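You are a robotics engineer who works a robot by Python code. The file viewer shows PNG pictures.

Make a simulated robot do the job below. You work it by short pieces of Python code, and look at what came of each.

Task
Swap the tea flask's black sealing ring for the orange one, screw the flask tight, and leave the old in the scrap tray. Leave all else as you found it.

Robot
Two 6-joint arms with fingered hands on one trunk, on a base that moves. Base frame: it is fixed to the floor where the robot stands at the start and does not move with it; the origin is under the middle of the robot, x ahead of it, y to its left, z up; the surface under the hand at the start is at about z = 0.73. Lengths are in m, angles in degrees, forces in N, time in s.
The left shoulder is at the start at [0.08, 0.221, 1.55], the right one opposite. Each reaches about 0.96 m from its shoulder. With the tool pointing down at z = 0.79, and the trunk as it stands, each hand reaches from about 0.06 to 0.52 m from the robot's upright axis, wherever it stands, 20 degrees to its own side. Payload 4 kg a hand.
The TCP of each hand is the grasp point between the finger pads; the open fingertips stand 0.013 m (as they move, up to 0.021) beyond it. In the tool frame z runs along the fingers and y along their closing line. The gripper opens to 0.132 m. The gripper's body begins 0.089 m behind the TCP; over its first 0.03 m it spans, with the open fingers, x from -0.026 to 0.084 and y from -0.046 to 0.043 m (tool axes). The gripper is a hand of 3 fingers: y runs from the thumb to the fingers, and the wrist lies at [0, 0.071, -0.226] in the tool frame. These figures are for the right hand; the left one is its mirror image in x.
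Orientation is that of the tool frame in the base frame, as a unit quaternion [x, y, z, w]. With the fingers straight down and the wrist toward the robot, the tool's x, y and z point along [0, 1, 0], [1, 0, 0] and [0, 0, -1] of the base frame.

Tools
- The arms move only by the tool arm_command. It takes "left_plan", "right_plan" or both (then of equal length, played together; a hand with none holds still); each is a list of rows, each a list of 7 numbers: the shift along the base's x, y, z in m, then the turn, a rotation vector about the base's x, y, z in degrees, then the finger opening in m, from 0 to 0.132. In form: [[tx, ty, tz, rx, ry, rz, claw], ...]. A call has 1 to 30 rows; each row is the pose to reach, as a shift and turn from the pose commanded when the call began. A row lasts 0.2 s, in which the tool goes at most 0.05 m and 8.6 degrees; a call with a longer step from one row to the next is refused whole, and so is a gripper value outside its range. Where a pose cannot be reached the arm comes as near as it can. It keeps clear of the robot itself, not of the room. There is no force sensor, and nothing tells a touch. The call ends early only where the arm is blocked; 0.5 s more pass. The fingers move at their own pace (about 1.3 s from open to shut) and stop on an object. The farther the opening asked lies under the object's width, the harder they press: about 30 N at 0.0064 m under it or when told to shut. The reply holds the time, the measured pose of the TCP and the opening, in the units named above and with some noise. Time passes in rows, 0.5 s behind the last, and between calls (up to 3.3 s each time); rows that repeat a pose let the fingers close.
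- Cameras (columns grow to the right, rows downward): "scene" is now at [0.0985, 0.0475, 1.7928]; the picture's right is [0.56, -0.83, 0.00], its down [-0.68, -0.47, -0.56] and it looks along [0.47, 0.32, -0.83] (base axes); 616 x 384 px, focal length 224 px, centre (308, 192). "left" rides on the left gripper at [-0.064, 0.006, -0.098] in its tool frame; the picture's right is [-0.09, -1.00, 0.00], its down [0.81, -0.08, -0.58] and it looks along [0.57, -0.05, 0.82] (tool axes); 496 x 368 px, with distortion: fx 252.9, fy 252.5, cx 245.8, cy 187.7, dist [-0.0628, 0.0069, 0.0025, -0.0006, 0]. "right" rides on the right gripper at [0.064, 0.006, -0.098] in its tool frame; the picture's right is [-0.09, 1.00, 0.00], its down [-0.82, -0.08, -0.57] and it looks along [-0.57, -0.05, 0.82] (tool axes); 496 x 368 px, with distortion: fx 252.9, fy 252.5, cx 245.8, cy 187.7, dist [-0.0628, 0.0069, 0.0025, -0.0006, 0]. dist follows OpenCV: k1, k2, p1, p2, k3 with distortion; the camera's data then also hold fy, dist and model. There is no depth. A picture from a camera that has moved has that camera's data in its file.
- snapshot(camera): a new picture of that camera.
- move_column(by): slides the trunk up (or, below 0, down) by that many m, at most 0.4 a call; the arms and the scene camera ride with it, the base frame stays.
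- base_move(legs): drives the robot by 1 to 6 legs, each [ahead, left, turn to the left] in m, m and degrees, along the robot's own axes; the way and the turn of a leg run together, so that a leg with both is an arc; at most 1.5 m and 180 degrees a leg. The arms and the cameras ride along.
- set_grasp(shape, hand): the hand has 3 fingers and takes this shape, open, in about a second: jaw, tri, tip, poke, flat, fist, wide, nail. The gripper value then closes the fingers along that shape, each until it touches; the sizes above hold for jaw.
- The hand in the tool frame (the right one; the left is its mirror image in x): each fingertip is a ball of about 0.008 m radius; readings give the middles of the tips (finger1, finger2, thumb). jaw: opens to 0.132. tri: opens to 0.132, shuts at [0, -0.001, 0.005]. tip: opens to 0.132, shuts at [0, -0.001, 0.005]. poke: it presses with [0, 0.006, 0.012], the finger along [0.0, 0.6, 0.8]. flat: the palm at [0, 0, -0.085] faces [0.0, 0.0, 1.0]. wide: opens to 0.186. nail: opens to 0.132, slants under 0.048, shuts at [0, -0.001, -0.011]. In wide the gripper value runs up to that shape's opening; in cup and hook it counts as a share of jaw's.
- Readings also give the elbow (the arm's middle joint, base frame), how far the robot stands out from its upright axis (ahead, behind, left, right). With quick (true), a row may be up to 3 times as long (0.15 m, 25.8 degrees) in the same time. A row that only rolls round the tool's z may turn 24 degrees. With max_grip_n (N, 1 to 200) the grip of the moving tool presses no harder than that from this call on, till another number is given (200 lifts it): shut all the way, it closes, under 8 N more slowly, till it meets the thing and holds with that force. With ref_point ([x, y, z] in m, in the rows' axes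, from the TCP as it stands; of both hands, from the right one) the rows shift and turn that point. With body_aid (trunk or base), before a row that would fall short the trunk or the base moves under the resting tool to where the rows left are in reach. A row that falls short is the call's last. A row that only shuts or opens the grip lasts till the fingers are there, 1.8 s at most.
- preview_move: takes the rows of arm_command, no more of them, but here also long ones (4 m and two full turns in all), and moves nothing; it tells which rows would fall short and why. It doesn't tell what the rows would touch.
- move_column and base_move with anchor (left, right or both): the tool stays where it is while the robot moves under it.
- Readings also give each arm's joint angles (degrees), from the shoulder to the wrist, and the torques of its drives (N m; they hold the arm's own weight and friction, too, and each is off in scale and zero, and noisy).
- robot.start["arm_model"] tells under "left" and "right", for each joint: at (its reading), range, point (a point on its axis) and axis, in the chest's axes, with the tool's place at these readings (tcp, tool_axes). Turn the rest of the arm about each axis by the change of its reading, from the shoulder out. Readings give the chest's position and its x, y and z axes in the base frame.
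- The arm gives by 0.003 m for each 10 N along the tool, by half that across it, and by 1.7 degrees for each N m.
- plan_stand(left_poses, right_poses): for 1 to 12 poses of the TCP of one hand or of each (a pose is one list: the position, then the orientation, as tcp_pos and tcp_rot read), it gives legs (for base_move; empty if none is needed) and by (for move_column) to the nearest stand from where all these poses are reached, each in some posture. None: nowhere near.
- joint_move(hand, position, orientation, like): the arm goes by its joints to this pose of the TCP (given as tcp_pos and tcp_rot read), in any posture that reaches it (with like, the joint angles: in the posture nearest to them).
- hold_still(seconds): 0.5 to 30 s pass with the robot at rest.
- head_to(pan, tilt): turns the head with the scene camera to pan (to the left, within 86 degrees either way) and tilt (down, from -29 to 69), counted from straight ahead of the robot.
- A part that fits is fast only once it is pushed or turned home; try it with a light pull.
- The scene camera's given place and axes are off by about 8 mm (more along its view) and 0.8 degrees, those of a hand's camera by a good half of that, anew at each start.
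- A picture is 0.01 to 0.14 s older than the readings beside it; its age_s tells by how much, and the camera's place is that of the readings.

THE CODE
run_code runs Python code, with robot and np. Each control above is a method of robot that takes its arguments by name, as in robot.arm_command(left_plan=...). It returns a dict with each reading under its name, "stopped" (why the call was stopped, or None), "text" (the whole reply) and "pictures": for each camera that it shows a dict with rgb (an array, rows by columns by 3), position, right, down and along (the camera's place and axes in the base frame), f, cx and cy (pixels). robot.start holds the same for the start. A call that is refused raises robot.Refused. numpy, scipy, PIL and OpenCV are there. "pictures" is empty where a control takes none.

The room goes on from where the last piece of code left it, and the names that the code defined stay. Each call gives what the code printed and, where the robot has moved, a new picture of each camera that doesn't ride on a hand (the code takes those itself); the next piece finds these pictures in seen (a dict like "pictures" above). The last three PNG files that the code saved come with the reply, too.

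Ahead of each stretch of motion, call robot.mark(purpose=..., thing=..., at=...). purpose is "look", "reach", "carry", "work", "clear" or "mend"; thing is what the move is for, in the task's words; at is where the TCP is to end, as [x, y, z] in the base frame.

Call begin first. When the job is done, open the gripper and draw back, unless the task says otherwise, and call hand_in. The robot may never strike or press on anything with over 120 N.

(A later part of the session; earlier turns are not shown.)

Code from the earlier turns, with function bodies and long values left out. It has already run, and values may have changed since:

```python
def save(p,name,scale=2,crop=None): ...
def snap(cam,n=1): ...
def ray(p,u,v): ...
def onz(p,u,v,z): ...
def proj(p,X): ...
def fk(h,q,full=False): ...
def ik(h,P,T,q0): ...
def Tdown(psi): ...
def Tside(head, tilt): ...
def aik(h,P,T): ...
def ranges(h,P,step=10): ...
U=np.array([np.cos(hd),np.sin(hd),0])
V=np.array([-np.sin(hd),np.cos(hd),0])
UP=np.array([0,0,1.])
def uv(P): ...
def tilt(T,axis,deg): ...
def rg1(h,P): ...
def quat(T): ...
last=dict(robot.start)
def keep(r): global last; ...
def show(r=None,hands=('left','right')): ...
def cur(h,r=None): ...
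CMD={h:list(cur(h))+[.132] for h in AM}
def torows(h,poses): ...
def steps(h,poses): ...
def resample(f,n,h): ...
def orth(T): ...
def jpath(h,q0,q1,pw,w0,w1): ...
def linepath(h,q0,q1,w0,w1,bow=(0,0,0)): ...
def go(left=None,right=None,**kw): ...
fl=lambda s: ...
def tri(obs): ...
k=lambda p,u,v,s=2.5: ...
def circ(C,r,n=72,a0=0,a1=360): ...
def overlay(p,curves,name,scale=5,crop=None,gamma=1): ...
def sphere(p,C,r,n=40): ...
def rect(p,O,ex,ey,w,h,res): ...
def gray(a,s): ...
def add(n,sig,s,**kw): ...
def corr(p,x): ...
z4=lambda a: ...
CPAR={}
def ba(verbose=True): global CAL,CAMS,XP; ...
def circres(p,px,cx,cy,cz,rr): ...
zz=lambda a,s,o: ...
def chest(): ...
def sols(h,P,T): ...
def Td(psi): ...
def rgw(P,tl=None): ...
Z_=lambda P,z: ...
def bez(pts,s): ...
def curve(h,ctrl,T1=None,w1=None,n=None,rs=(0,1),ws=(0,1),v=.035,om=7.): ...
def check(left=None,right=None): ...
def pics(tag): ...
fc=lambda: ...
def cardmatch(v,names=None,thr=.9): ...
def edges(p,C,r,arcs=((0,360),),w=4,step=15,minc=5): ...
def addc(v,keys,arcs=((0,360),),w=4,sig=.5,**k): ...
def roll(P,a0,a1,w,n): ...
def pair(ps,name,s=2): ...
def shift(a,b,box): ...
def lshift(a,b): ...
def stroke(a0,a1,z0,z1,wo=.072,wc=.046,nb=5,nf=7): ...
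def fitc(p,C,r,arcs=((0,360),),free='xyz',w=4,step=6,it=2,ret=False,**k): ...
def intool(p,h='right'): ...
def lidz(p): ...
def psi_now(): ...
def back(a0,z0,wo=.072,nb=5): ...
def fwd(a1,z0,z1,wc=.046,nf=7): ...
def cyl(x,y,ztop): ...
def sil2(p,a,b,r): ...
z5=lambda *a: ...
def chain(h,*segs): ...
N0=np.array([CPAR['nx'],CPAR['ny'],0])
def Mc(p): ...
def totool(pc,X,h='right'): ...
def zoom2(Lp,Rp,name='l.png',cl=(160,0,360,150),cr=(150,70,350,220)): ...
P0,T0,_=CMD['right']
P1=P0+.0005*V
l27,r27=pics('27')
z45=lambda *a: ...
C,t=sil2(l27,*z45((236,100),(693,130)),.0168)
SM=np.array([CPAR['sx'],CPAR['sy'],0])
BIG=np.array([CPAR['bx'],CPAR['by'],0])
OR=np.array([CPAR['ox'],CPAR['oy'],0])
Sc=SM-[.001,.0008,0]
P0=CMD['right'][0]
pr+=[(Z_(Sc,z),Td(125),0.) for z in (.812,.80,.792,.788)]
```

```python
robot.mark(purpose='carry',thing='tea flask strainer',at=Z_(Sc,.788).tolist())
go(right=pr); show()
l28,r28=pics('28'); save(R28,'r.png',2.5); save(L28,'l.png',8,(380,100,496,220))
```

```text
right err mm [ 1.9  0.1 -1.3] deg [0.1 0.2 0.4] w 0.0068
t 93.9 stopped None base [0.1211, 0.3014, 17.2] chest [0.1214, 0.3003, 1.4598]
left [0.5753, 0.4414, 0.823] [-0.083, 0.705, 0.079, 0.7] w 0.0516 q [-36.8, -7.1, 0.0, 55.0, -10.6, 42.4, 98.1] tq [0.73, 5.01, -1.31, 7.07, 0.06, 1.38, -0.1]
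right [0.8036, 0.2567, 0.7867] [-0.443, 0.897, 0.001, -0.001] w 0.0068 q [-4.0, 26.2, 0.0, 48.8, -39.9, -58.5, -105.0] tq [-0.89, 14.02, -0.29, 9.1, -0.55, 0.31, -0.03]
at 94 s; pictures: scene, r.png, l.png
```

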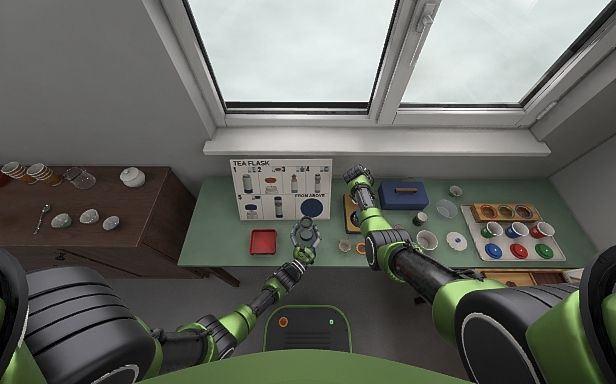

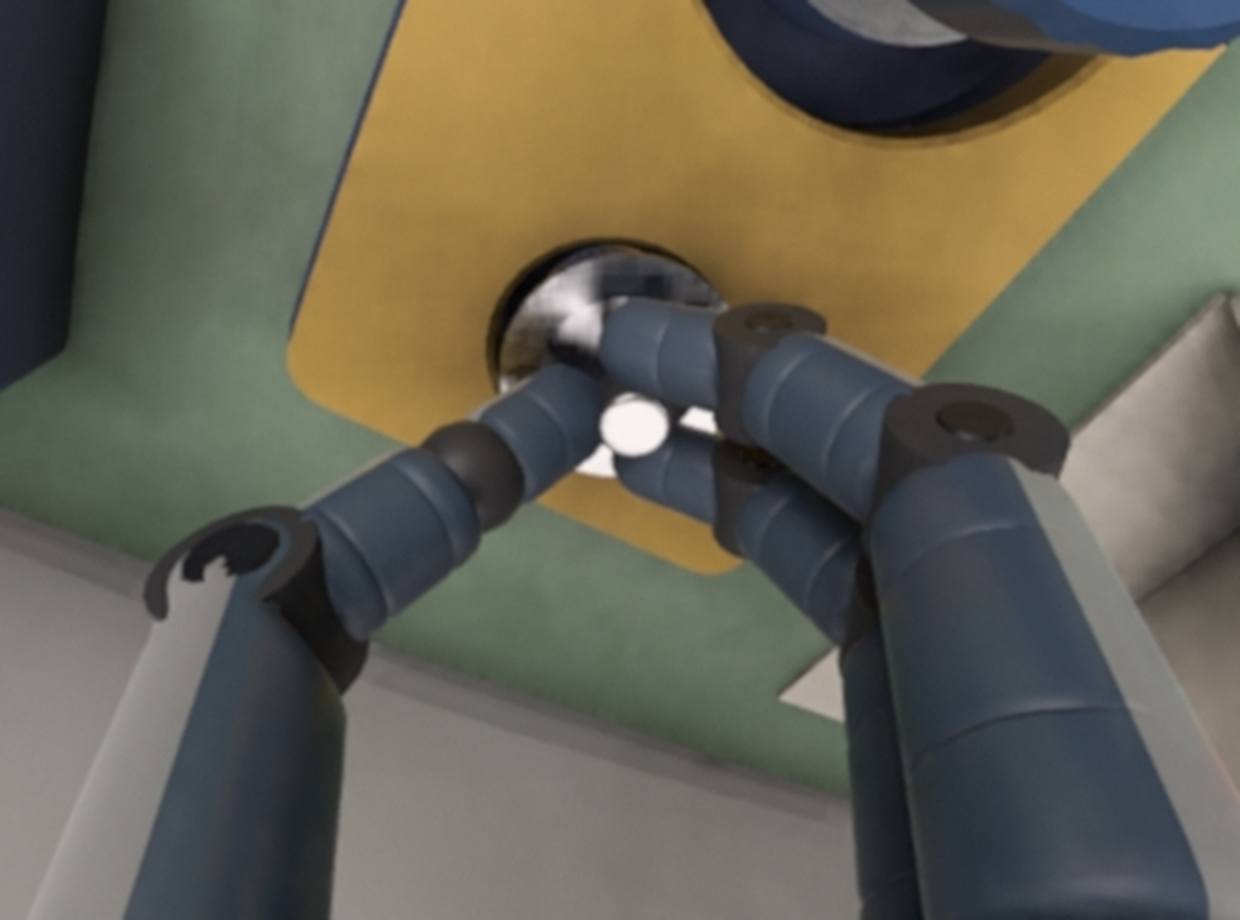

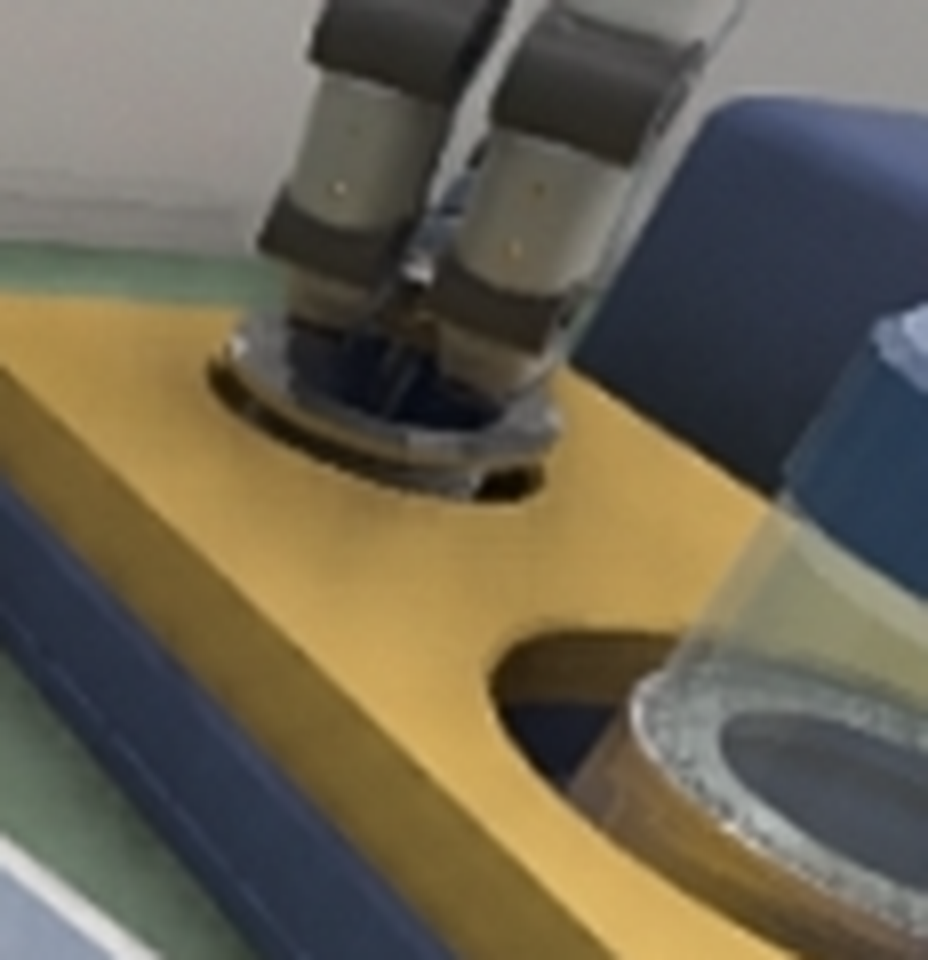

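```python
robot.mark(purpose='clear',thing='tea flask strainer',at=Z_(Sc,.815).tolist())
go(right=[(Z_(Sc,.7872),Td(125),0.),(Z_(Sc,.7872),Td(125),.012),(Z_(Sc,.7875),Td(125),.024),(Z_(Sc,.795),Td(125),.03),(Z_(Sc,.815),Td(125),.03)])
l29,r29=pics('29')
NC=N0-[.0008,.0006,0]
pr=curve('right',[Z_(Sc,.89),Z_(Sc,.93)-.1*U,Z_(NC,.96)-.07*V,Z_(NC,.90)],Td(165),.068,n=13,rs=(.2,.9),ws=(.3,.9)); assert check(right=pr)
robot.mark(purpose='reach',thing='black sealing ring',at=Z_(NC,.90).tolist())
go(right=pr); show()
l30,r30=pics('30'); zoom2(L30,R30); save(R29,'r.png',2)
rg=fitc(r30,Z_(N0,.8765),.018,((0,360),),free='xyz',w=4); print(rg,totool(r30,rg[0][:3]))
rg2=fitc(r30,Z_(N0,.8765),.0253,((20,160),),free='xy',w=4); print(rg2,totool(r30,rg2[0][:3]))
```

```text
right err mm [ 1.3  0.7 -0.7] deg [-0.1  0.1  0.4] w 0.0284
right 13 [0.036 5.573]
every row is in reach
right err mm [1.1 2.5 0. ] deg [-0.1 -0.1  0.1] w 0.0668
t 99.2 stopped None base [0.1211, 0.3014, 17.2] chest [0.1199, 0.3004, 1.4597]
left [0.5753, 0.4416, 0.8231] [-0.083, 0.705, 0.079, 0.7] w 0.0516 q [-36.7, -7.0, 0.0, 54.9, -10.7, 42.4, 98.2] tq [1.85, 4.47, -1.35, 7.07, 0.03, 1.46, -0.25]
right [0.5781, 0.4463, 0.9] [0.721, -0.693, 0.001, 0.0] w 0.0668 q [-36.2, 4.9, 0.0, 97.5, -31.0, -76.8, -128.7] tq [-1.21, 9.09, -0.09, 9.77, -0.43, 0.5, 0.01]
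(array([0.576 , 0.442 , 0.8786, 0.018 ]), 57, 0.07) [0.0016 0.0019 0.0206]
(array([0.5759, 0.4425, 0.8765, 0.0253]), 20, 0.12) [0.0011 0.002  0.0226]
at 99 s; pictures: scene, l.png, r.png
```

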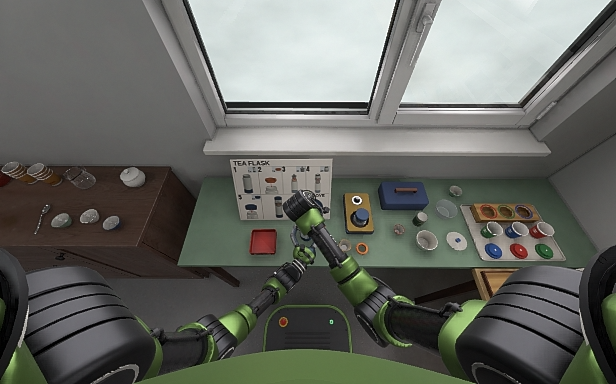

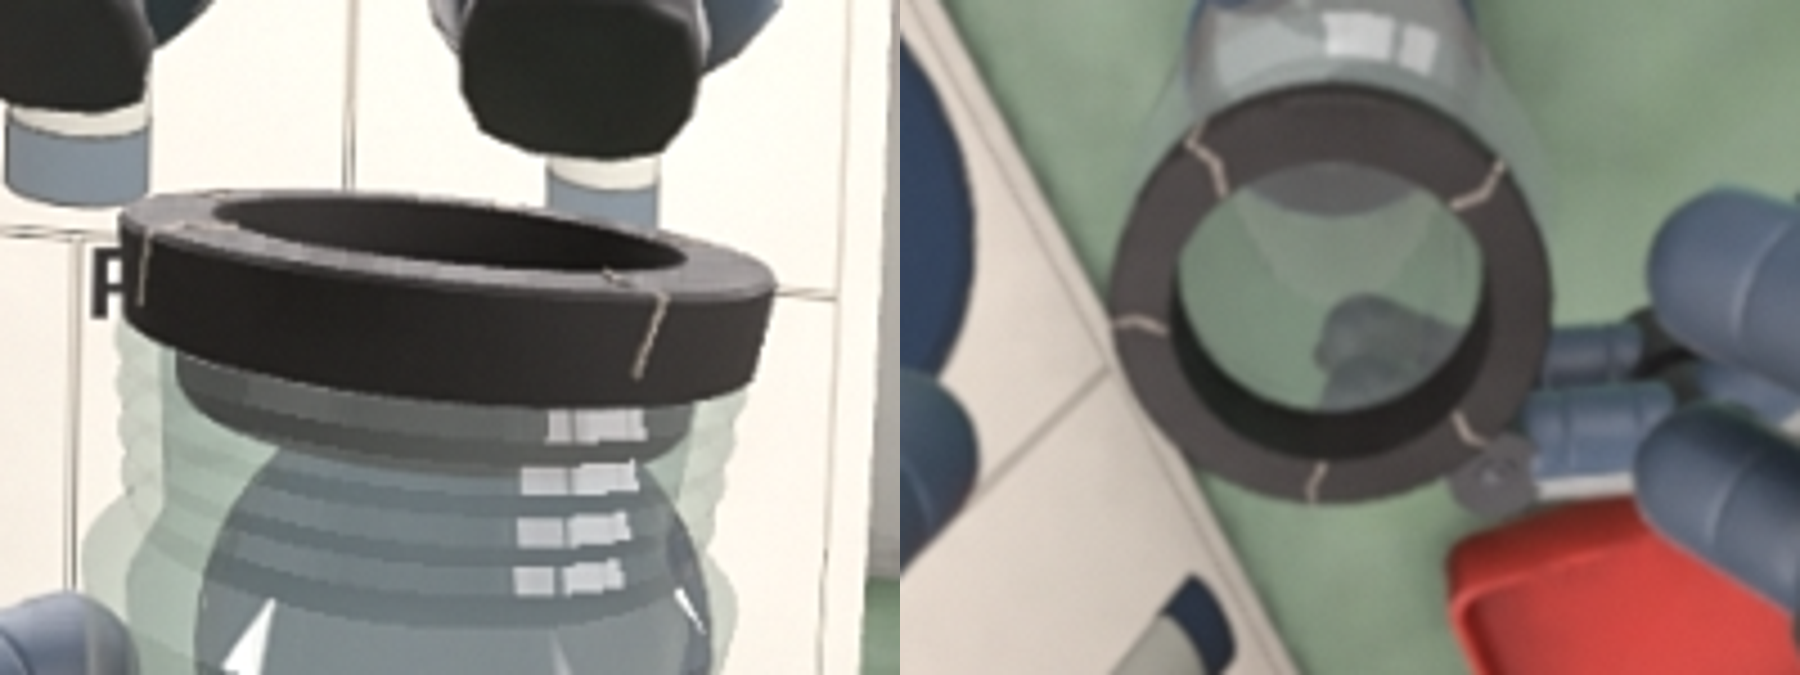

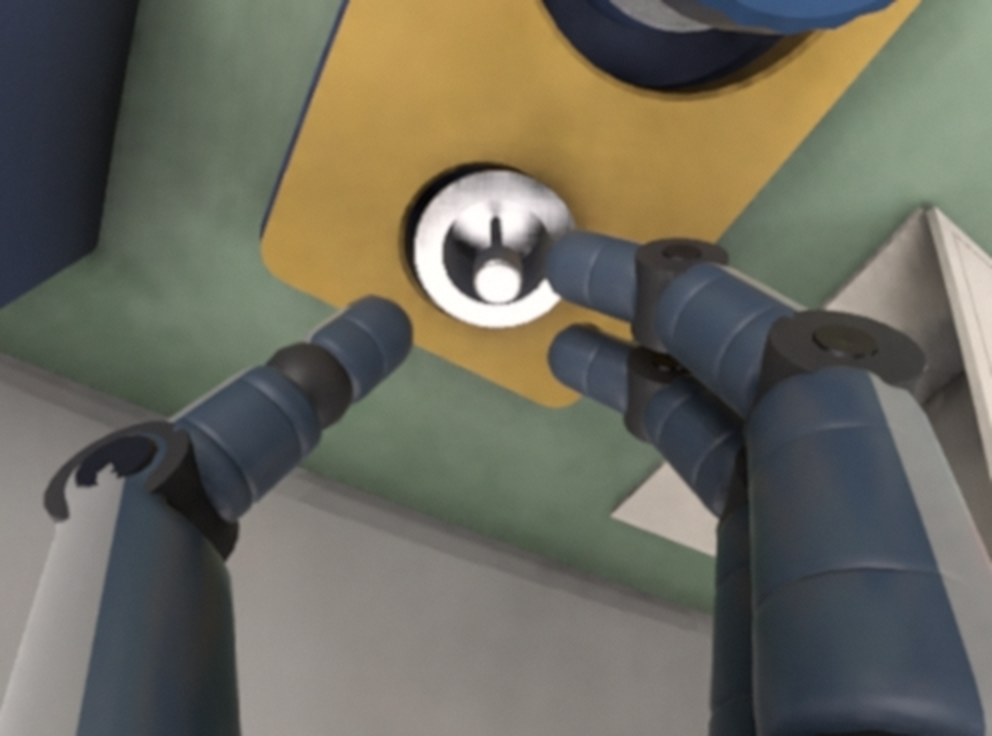

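```python
P0,T0,_=CMD['right']; Pk=P0+T0@[.0006,.001,.0222]; print(Pk)
robot.mark(purpose='reach',thing='black sealing ring',at=Pk.tolist())
go(right=[(P0+(Pk-P0)*s,T0,w) for s,w in ((.3,.066),(.7,.064),(1,.062),(1,.054),(1,.044),(1,.036))],max_grip_n=12); print(last['right_fingertips'])
l31,r31=pics('31'); zoom2(L31,R31)
rg=fitc(intool(R31),[0,.001,.001],.018,((0,360),),free='xyz',w=5); print(rg)
```

```text
[0.576  0.4431 0.8778]
right err mm [1.6 1.7 0.1] deg [-0.1 -0.1  0.1] w 0.0443
[[0.0126, 0.0321, 0.0057], [-0.0115, 0.0296, 0.0049], [-0.0005, -0.0285, 0.0028]]
(array([ 0.0016,  0.0015, -0.0016,  0.018 ]), 57, 0.19)
at 101 s; pictures: scene, l.png
```

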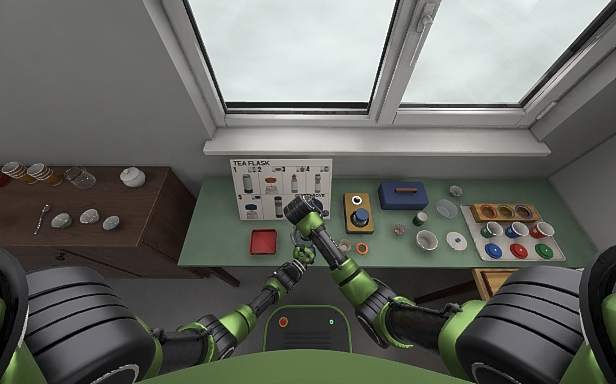

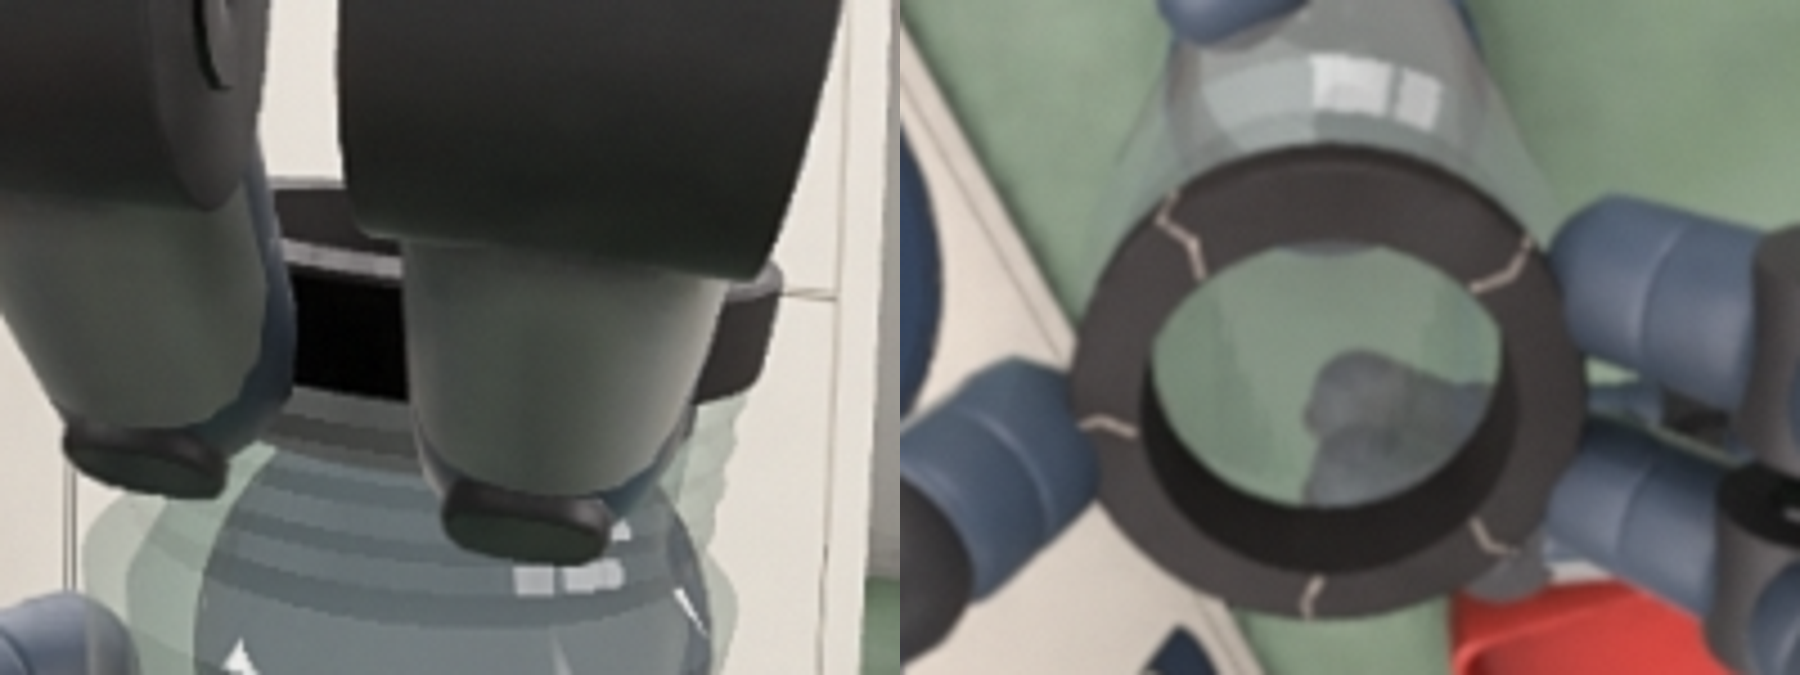

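```python
P0,T0,w0=CMD['right']
robot.mark(purpose='carry',thing='black sealing ring',at=(P0+.025*UP).tolist())
go(right=[(P0+d*UP,T0,w0) for d in (.004,.012,.025)]); print(last['right_fingertips'])
l32,r32=pics('32'); zoom2(L32,R32)
rg=fitc(intool(R32),[0.001,.001,-.001],.018,((0,360),),free='xyz',w=5); print(rg)
for n,(u,v) in dict(a=(272,603),b=(462,609),c=(425,838)).items(): print(n,uv(onz(CAMS['L3'],u/2.5,v/2.5,.748)))
print([uv(tri([k(CAMS['L3'],*a),k(CAMS['R4'],*b)])[0]) for a,b in [((428,832),(975,92))]], uv(onz(CAMS['R4'],1168/2.5,188/2.5,.748)))
TRAY=.640*U+.435*V
for ps in (165,180,195): print(ps,[(z,[round(m) for q,m in sols('right',Z_(TRAY,z),Td(ps)) if q[5]<0]) for z in (.748,.76)])
```

```text
right err mm [2.1 0.5 0.5] deg [0.  0.  0.1] w 0.0439
[[0.0126, 0.0321, 0.0057], [-0.0115, 0.0296, 0.0049], [-0.0005, -0.0285, 0.0028]]
(array([ 0.0018,  0.0014, -0.0018,  0.018 ]), 58, 0.17)
a [0.7048 0.4919 0.748 ]
b [0.708  0.3899 0.748 ]
c [0.5916 0.385  0.748 ]
[array([0.594 , 0.3849, 0.7501])] [0.5895 0.5013 0.748 ]
165 [(0.748, [30]), (0.76, [37])]
180 [(0.748, [39]), (0.76, [44])]
195 [(0.748, [45]), (0.76, [49])]
at 103 s; pictures: scene, l.png
```

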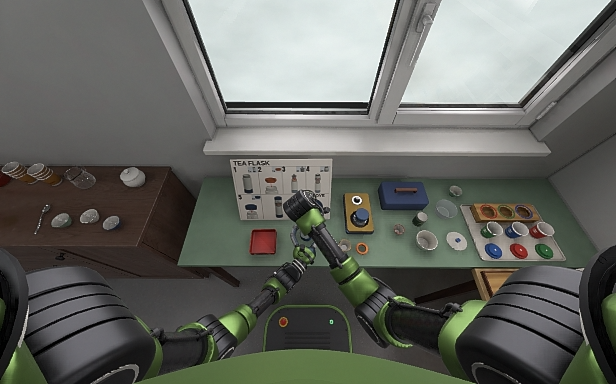

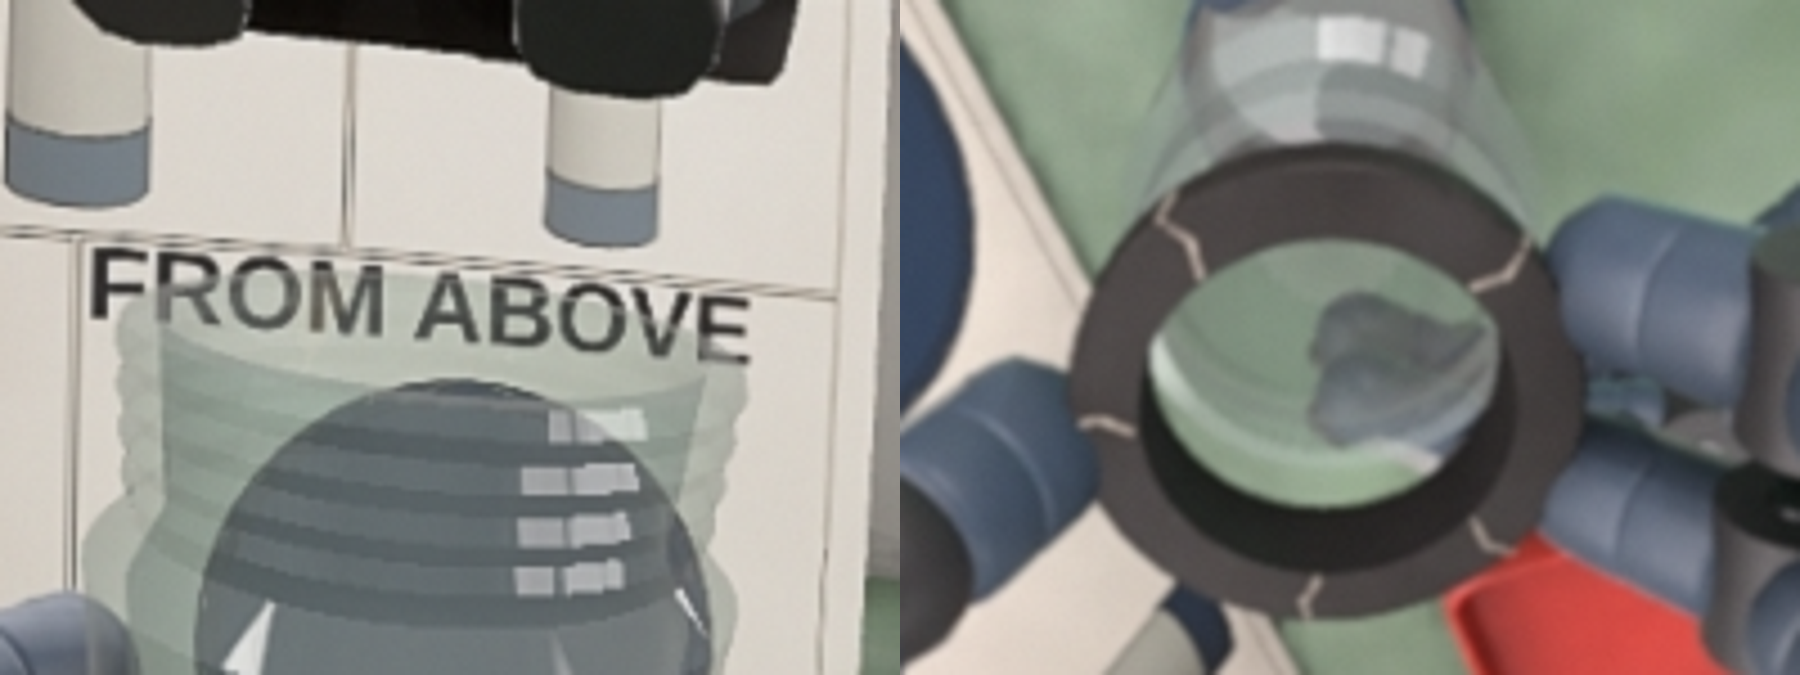

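```python
TRAY=.6485*U+.441*V; Tc=TRAY-[.001,.001,0]; P0,T0,w0=CMD['right']
pr=curve('right',[P0+.025*UP+.03*V,Z_(Tc,.94),Z_(Tc,.87),Z_(Tc,.775)],Td(180),n=11,rs=(.1,.7))+[(Z_(Tc,z),Td(180),w0) for z in (.761,.754,.751)]
assert check(right=pr)
robot.mark(purpose='carry',thing='black sealing ring',at=Z_(Tc,.751).tolist())
go(right=pr); show()
l33,r33=pics('33'); save(R33,'r.png',2.5)
```

```text
right 14 [0.033 3.071]
every row is in reach
right err mm [1.7 0.4 0.6] deg [-0.   0.2 -0.1] w 0.0436
t 105.8 stopped None base [0.1211, 0.3014, 17.2] chest [0.1215, 0.3, 1.4591]
left [0.5752, 0.4421, 0.8231] [-0.083, 0.705, 0.078, 0.7] w 0.0516 q [-36.7, -7.0, 0.0, 54.9, -10.6, 42.4, 98.2] tq [1.33, 4.23, -1.12, 7.18, 0.02, 1.26, -0.18]
right [0.4887, 0.6133, 0.7516] [0.804, -0.594, -0.001, 0.001] w 0.0436 q [-54.6, 27.1, 0.0, 40.5, -42.6, -50.4, -102.6] tq [-1.05, 13.89, -0.32, 8.38, -0.5, 0.35, 0.03]
at 106 s; pictures: scene, r.png
```

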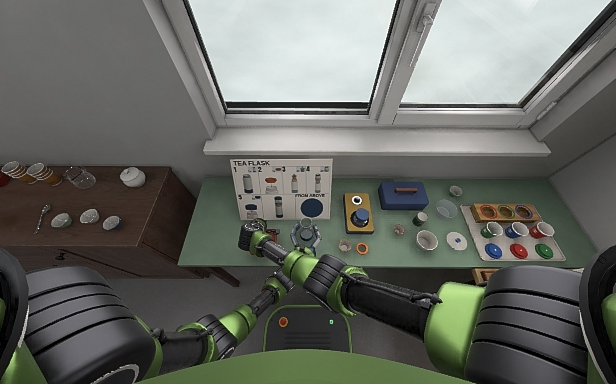

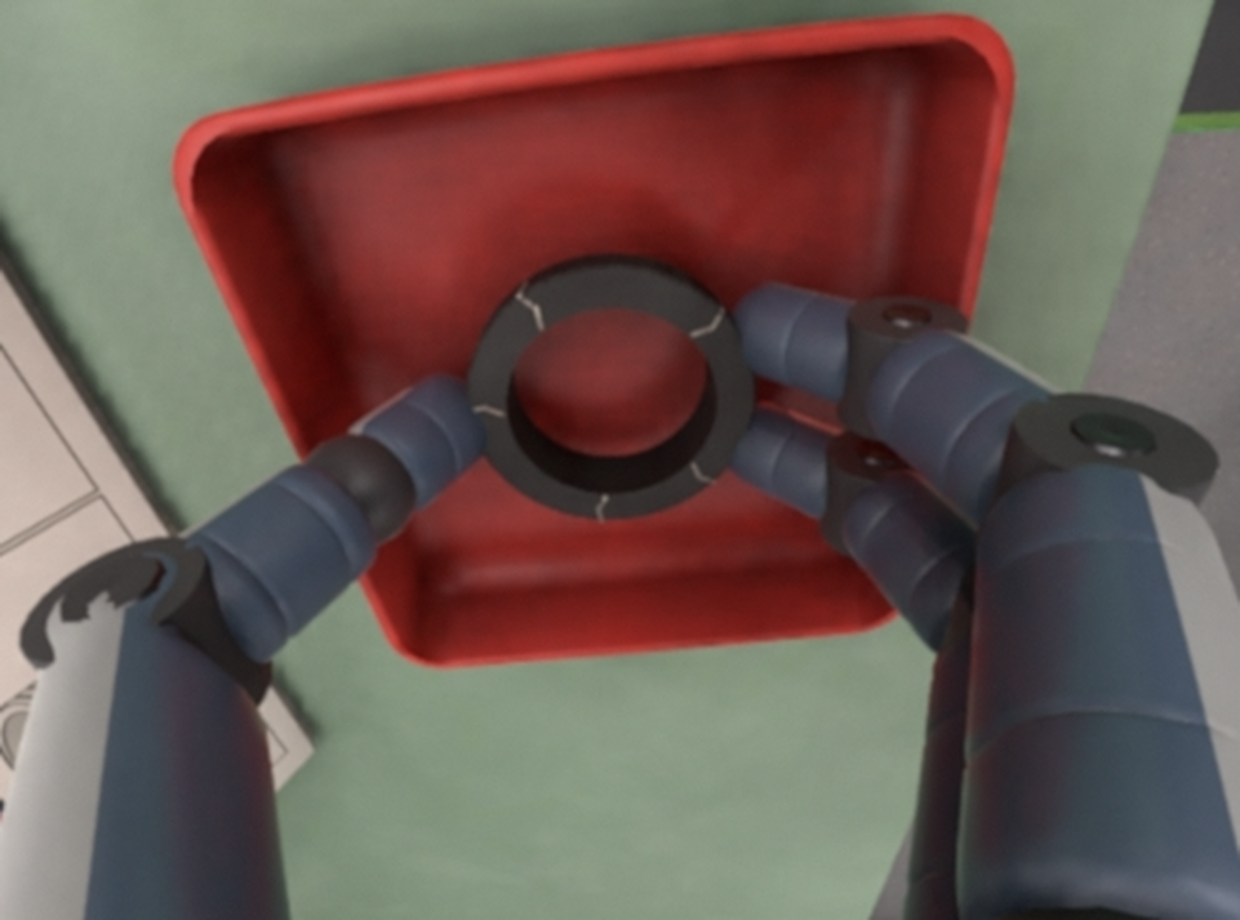

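```python
print([uv(onz(CAMS['R19'],u/2.5,v/2.5,.764)) for u,v in ((885,5),(912,280))],uv(XP['ycup']))
robot.mark(purpose='clear',thing='black sealing ring',at=Z_(Tc,.80).tolist())
go(right=[(Z_(Tc,.749),Td(180),w0),(Z_(Tc,.749),Td(180),.048),(Z_(Tc,.749),Td(180),.057),(Z_(Tc,.756),Td(180),.059),(Z_(Tc,.775),Td(180),.06),(Z_(Tc,.805),Td(180),.06)])
l34,r34=pics('34')
Oc=OR-[.0012,.001,0]
pr=curve('right',[Z_(Tc,.97),Z_(Tc,1.02)-.10*V,Z_(Oc,1.02)+.12*V+.03*U,Z_(Oc,.95),Z_(Oc,.775)],Td(145),.068,n=18,rs=(.2,.9),ws=(.5,.9),v=.04)
print(np.array([uv(p[0]) for p in pr])); assert check(right=pr)
save(R34,'r0.png',1.6)
```

```text
[array([ 0.6859, -0.0325,  0.764 ]), array([0.6868, 0.012 , 0.764 ])] [0.621  0.0864 0.759 ]
right err mm [ 2.6 -0.4 -0.2] deg [0.  0.3 0. ] w 0.0582
[[0.6472 0.4396 0.8264]
 [0.6472 0.4363 0.853 ]
 [0.6472 0.4279 0.8835]
 [0.647  0.4115 0.9152]
 [0.6465 0.3851 0.9439]
 [0.6455 0.3496 0.9659]
 [0.6439 0.3081 0.98  ]
 [0.6416 0.2634 0.9865]
 [0.6386 0.2175 0.986 ]
 [0.635  0.1723 0.9787]
 [0.6309 0.1294 0.9647]
 [0.6265 0.091  0.944 ]
 [0.6221 0.0593 0.9171]
 [0.6184 0.036  0.8859]
 [0.6157 0.0212 0.8536]
 [0.6141 0.0133 0.823 ]
 [0.6133 0.0099 0.7964]
 [0.6132 0.0092 0.775 ]]
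right 18 [0.046 3.579]
every row is in reach
at 109 s; pictures: scene, r0.png
```

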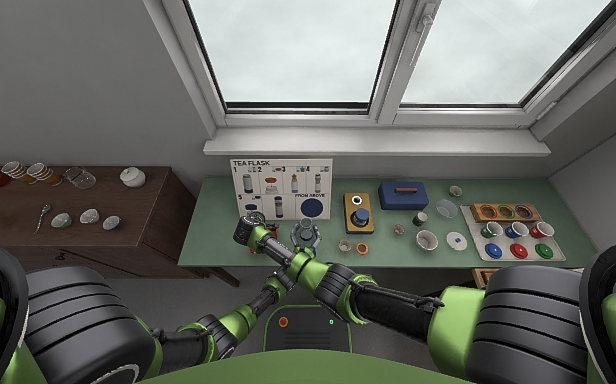

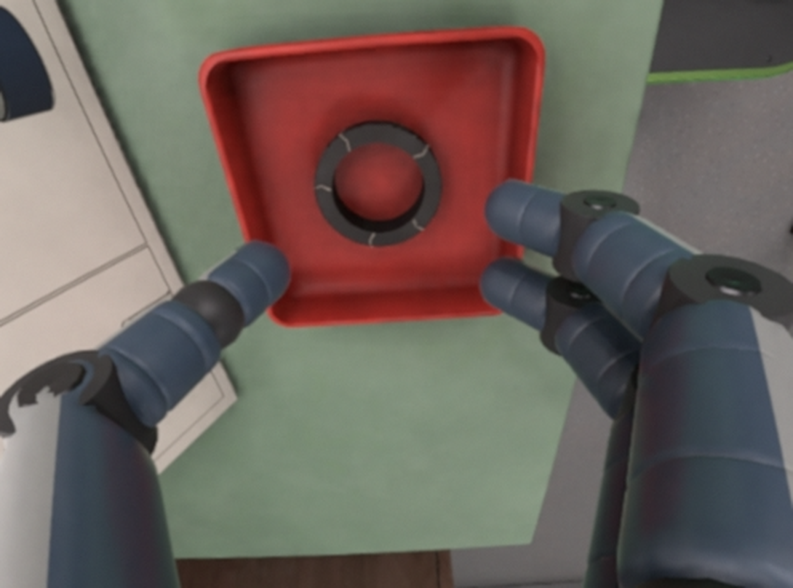

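```python
robot.mark(purpose='reach',thing='orange sealing ring',at=Z_(Oc,.775).tolist())
go(right=pr); show()
l35,r35=pics('35'); save(R35,'r.png',2.5)
rg=fitc(r35,Z_(OR,.743),.018,((0,360),),free='xyz',w=5); print(rg,totool(r35,rg[0][:3]))
rg2=fitc(r35,Z_(OR,.7425),.0253,((20,160),),free='xy',w=4); print(rg2,totool(r35,rg2[0][:3]))
```

```text
right err mm [ 0.5  0.2 -1.4] deg [-0.   0.3  0.1] w 0.0672
t 112.7 stopped None base [0.1211, 0.3014, 17.2] chest [0.1195, 0.2986, 1.4595]
left [0.5734, 0.4431, 0.8223] [-0.082, 0.705, 0.08, 0.7] w 0.0516 q [-36.7, -7.0, 0.0, 54.8, -10.8, 42.4, 98.3] tq [1.58, 5.35, -1.21, 6.87, 0.02, 1.32, -0.18]
right [0.5832, 0.1913, 0.7736] [-0.59, 0.807, 0.001, -0.002] w 0.0672 q [-4.5, -14.6, 0.0, 96.3, -30.5, -53.0, -128.5] tq [-1.44, 3.43, -0.53, 9.9, -0.47, 0.51, 0.03]
(array([0.5835, 0.1927, 0.7445, 0.018 ]), 60, 0.04) [-0.0006  0.0001  0.0297]
(array([0.5839, 0.1932, 0.7425, 0.0253]), 24, 0.06) [-0.0013 -0.0001  0.0317]
at 113 s; pictures: scene, r.png
```

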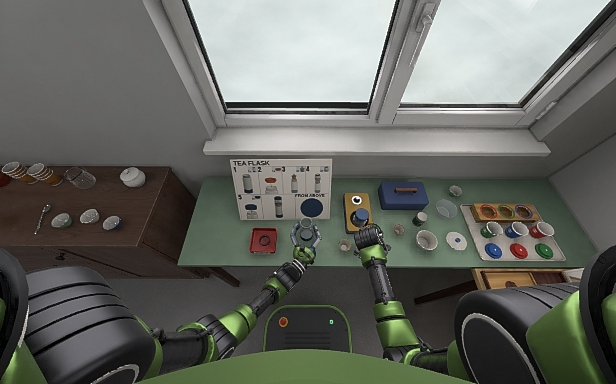

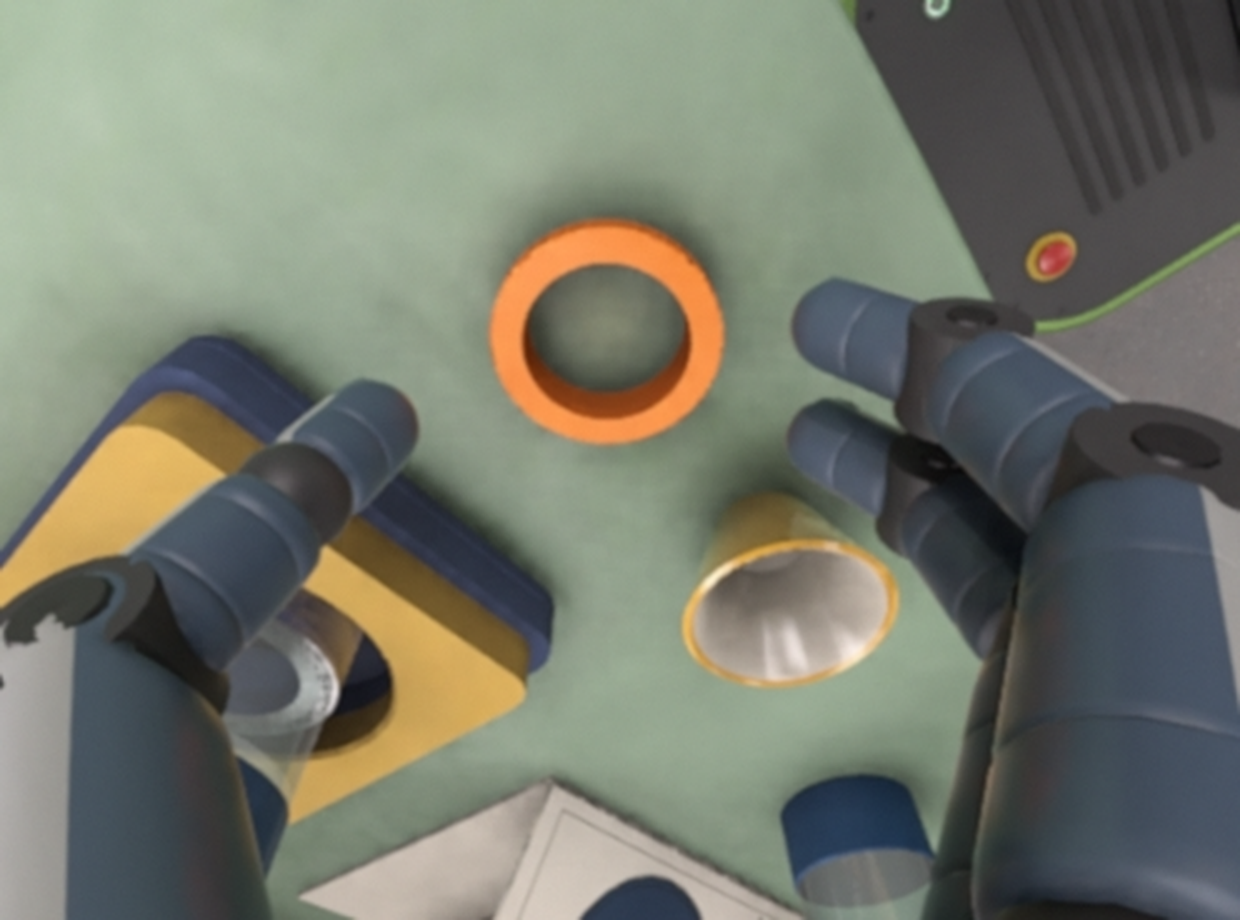

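```python
for (u,v),sx in (((540,562),1),((180,498),-1)):
    d=ray(l31,*z45((u,v))[0]); o=l31['position']
    Pt=np.array([.5776,.4448,.8779]); Tt=Td(165); tip=Pt+Tt@[.012*sx,.034,0]
    t=((tip-o)[:2]@d[:2])/(d[:2]@d[:2]); X=o+t*d; print(Tt.T@(X-Pt))
overlay(r35,[circ(Z_(rg2[0],z),r,50) for z,r in ((.7425,.0253),(.7425,.018),(.7305,.018),(.7355,.0253))],'r.png',8,(185,75,305,190))
```

```text
[0.0135 0.034  0.0136]
[-0.0085  0.0327  0.0134]
at 113 s; pictures: r.png
```

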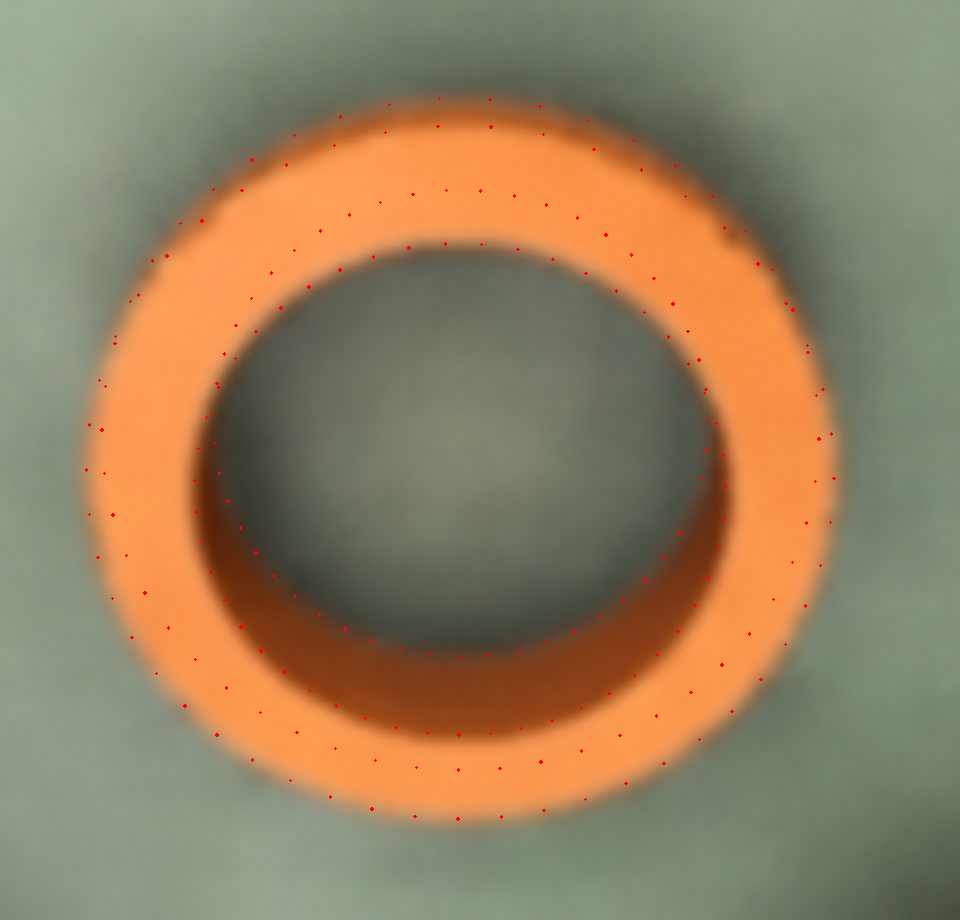

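```python
P0,T0,_=CMD['right']; Pk=Z_(P0+T0@[-.0012,-.001,0],.7452)
robot.mark(purpose='reach',thing='orange sealing ring',at=Pk.tolist())
go(right=[(P0+(Pk-P0)*s,T0,w) for s,w in ((.35,.066),(.7,.064),(.92,.062),(1,.060),(1,.053),(1,.044),(1,.036))],max_grip_n=12); show(hands=('right',)); print(last['right_fingertips'])
l36,r36=pics('36')
print(fitc(intool(R36),[0,.001,.001],.018,((0,360),),free='xyz',w=5))
P0,T0,w0=CMD['right']
robot.mark(purpose='carry',thing='orange sealing ring',at=(P0+.03*UP).tolist())
go(right=[(P0+d*UP,T0,w0) for d in (.004,.014,.03)]); print(last['right_fingertips'])
l37,r37=pics('37'); print(fitc(intool(R37),[0,.001,.001],.018,((0,360),),free='xyz',w=5))
zoom2(R36,R37,cl=(150,70,350,220))
```

```text
right err mm [0.6 1.1 1. ] deg [-0.1  0.1  0.1] w 0.0436
t 115.3 stopped None base [0.1211, 0.3014, 17.2] chest [0.1196, 0.2987, 1.4595]
right [0.5846, 0.193, 0.7462] [-0.59, 0.807, 0.0, -0.001] w 0.0436 q [-4.3, -13.1, 0.0, 90.1, -32.5, -48.9, -125.5] tq [-0.96, 3.76, -0.44, 9.5, -0.42, 0.42, -0.04]
[[0.0116, 0.0297, 0.0052], [-0.0118, 0.0303, 0.0052], [0.0, -0.0297, 0.0042]]
(array([0.    , 0.0008, 0.0005, 0.018 ]), 60, 0.18)
right err mm [1.1 0.6 0. ] deg [-0.1  0.1  0.1] w 0.0433
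[[0.0116, 0.0297, 0.0052], [-0.0118, 0.0303, 0.0052], [0.0, -0.0297, 0.0042]]
(array([0.0001, 0.0007, 0.0005, 0.018 ]), 60, 0.13)
at 116 s; pictures: scene, l.png
```

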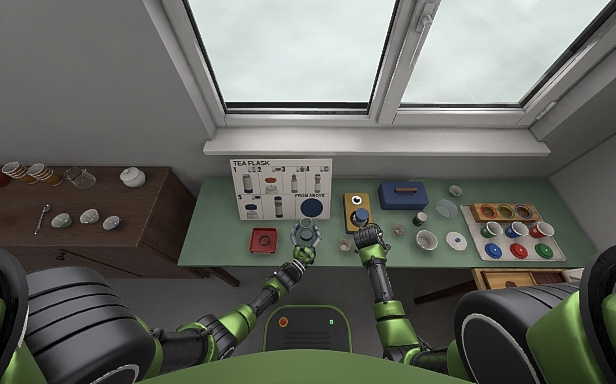

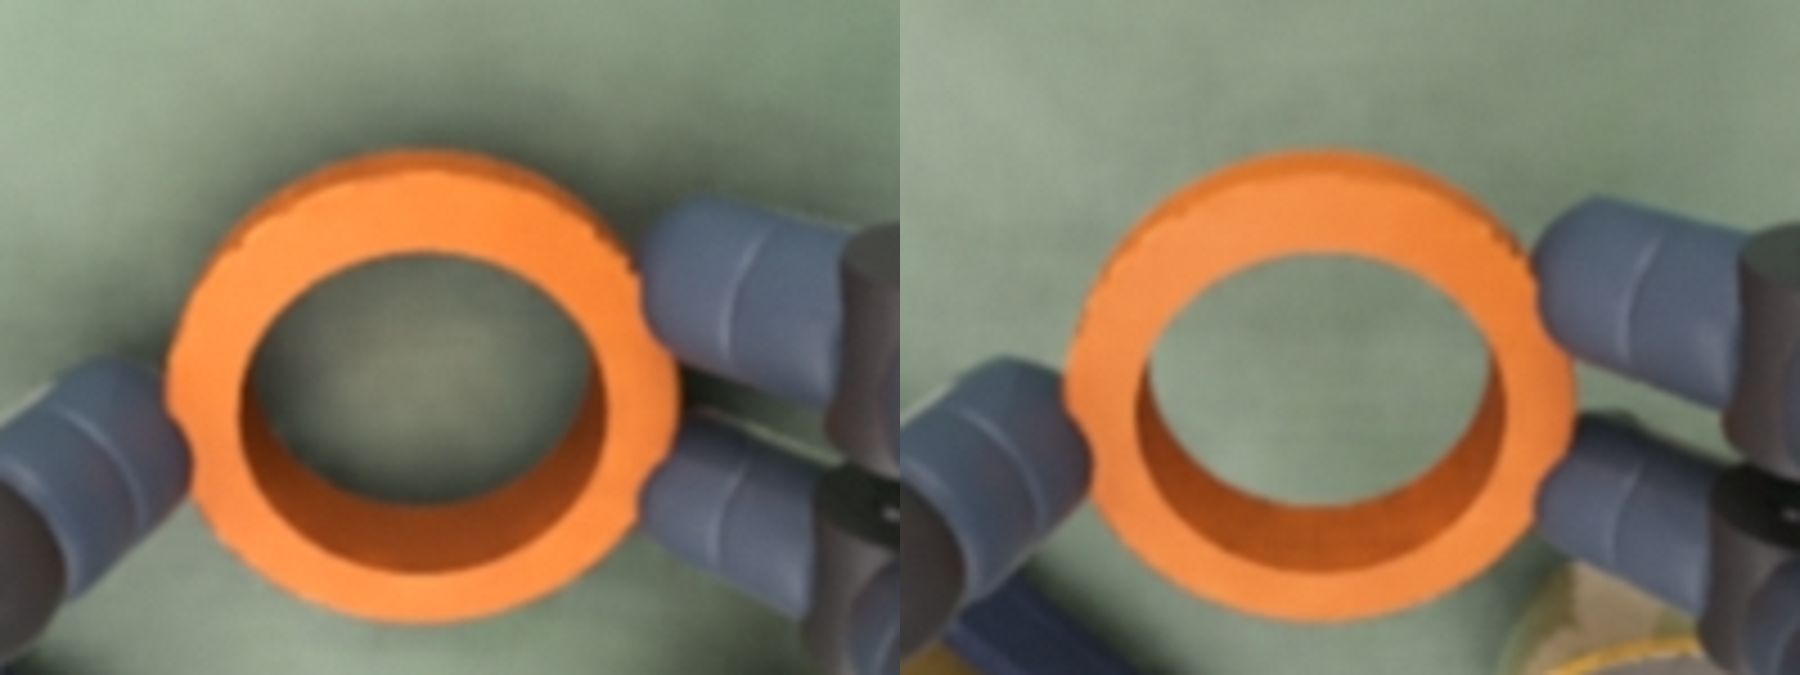

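```python
P0,T0,w0=CMD['right']; NC=np.array([.5757,.4425,0])-Td(112)@[0,.0003,0]
pr=curve('right',[P0+.11*UP,Z_(P0,.94)+.06*V+.03*U,Z_(NC,.955)-.05*V,Z_(NC,.903)],Td(112),n=13,rs=(.2,.9))+[(Z_(NC,z),Td(112),w0) for z in (.894,.8895)]
print(np.array([uv(p[0]) for p in pr])); assert check(right=pr)
robot.mark(purpose='carry',thing='orange sealing ring',at=Z_(NC,.8895).tolist())
go(right=pr); show()
l38,r38=pics('38'); zoom2(L38,R38); print(fitc(intool(R38),[0,.001,.001],.018,((0,360),),free='xyz',w=5))
```

```text
[[0.6149 0.0101 0.7916]
 [0.6161 0.0127 0.8131]
 [0.619  0.0191 0.838 ]
 [0.6241 0.0314 0.8641]
 [0.6314 0.0505 0.8881]
 [0.6404 0.0757 0.9076]
 [0.6499 0.1048 0.9213]
 [0.659  0.1356 0.9293]
 [0.667  0.1661 0.9319]
 [0.6736 0.1946 0.9296]
 [0.6782 0.2192 0.923 ]
 [0.6807 0.2384 0.9134]
 [0.6814 0.251  0.903 ]
 [0.6814 0.251  0.894 ]
 [0.6814 0.251  0.8895]]
right 15 [0.034 4.555]
every row is in reach
right err mm [1.7 2.4 0.7] deg [-0.1  0.1  0.1] w 0.0435
t 119.9 stopped None base [0.1211, 0.3014, 17.2] chest [0.1201, 0.3007, 1.4607]
left [0.5733, 0.4436, 0.8224] [-0.083, 0.705, 0.079, 0.7] w 0.0516 q [-36.7, -7.1, 0.0, 54.9, -10.6, 42.4, 98.2] tq [1.82, 4.18, -0.69, 6.78, 0.13, 1.28, -0.21]
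right [0.5776, 0.4447, 0.8902] [-0.336, 0.942, -0.001, -0.001] w 0.0435 q [-37.8, 14.1, 0.0, 84.1, -40.3, -106.3, -83.5] tq [-0.58, 11.12, -0.14, 9.21, -0.47, 0.16, 0.03]
(array([0.0002, 0.0006, 0.0007, 0.018 ]), 60, 0.16)
at 120 s; pictures: scene, l.png
```

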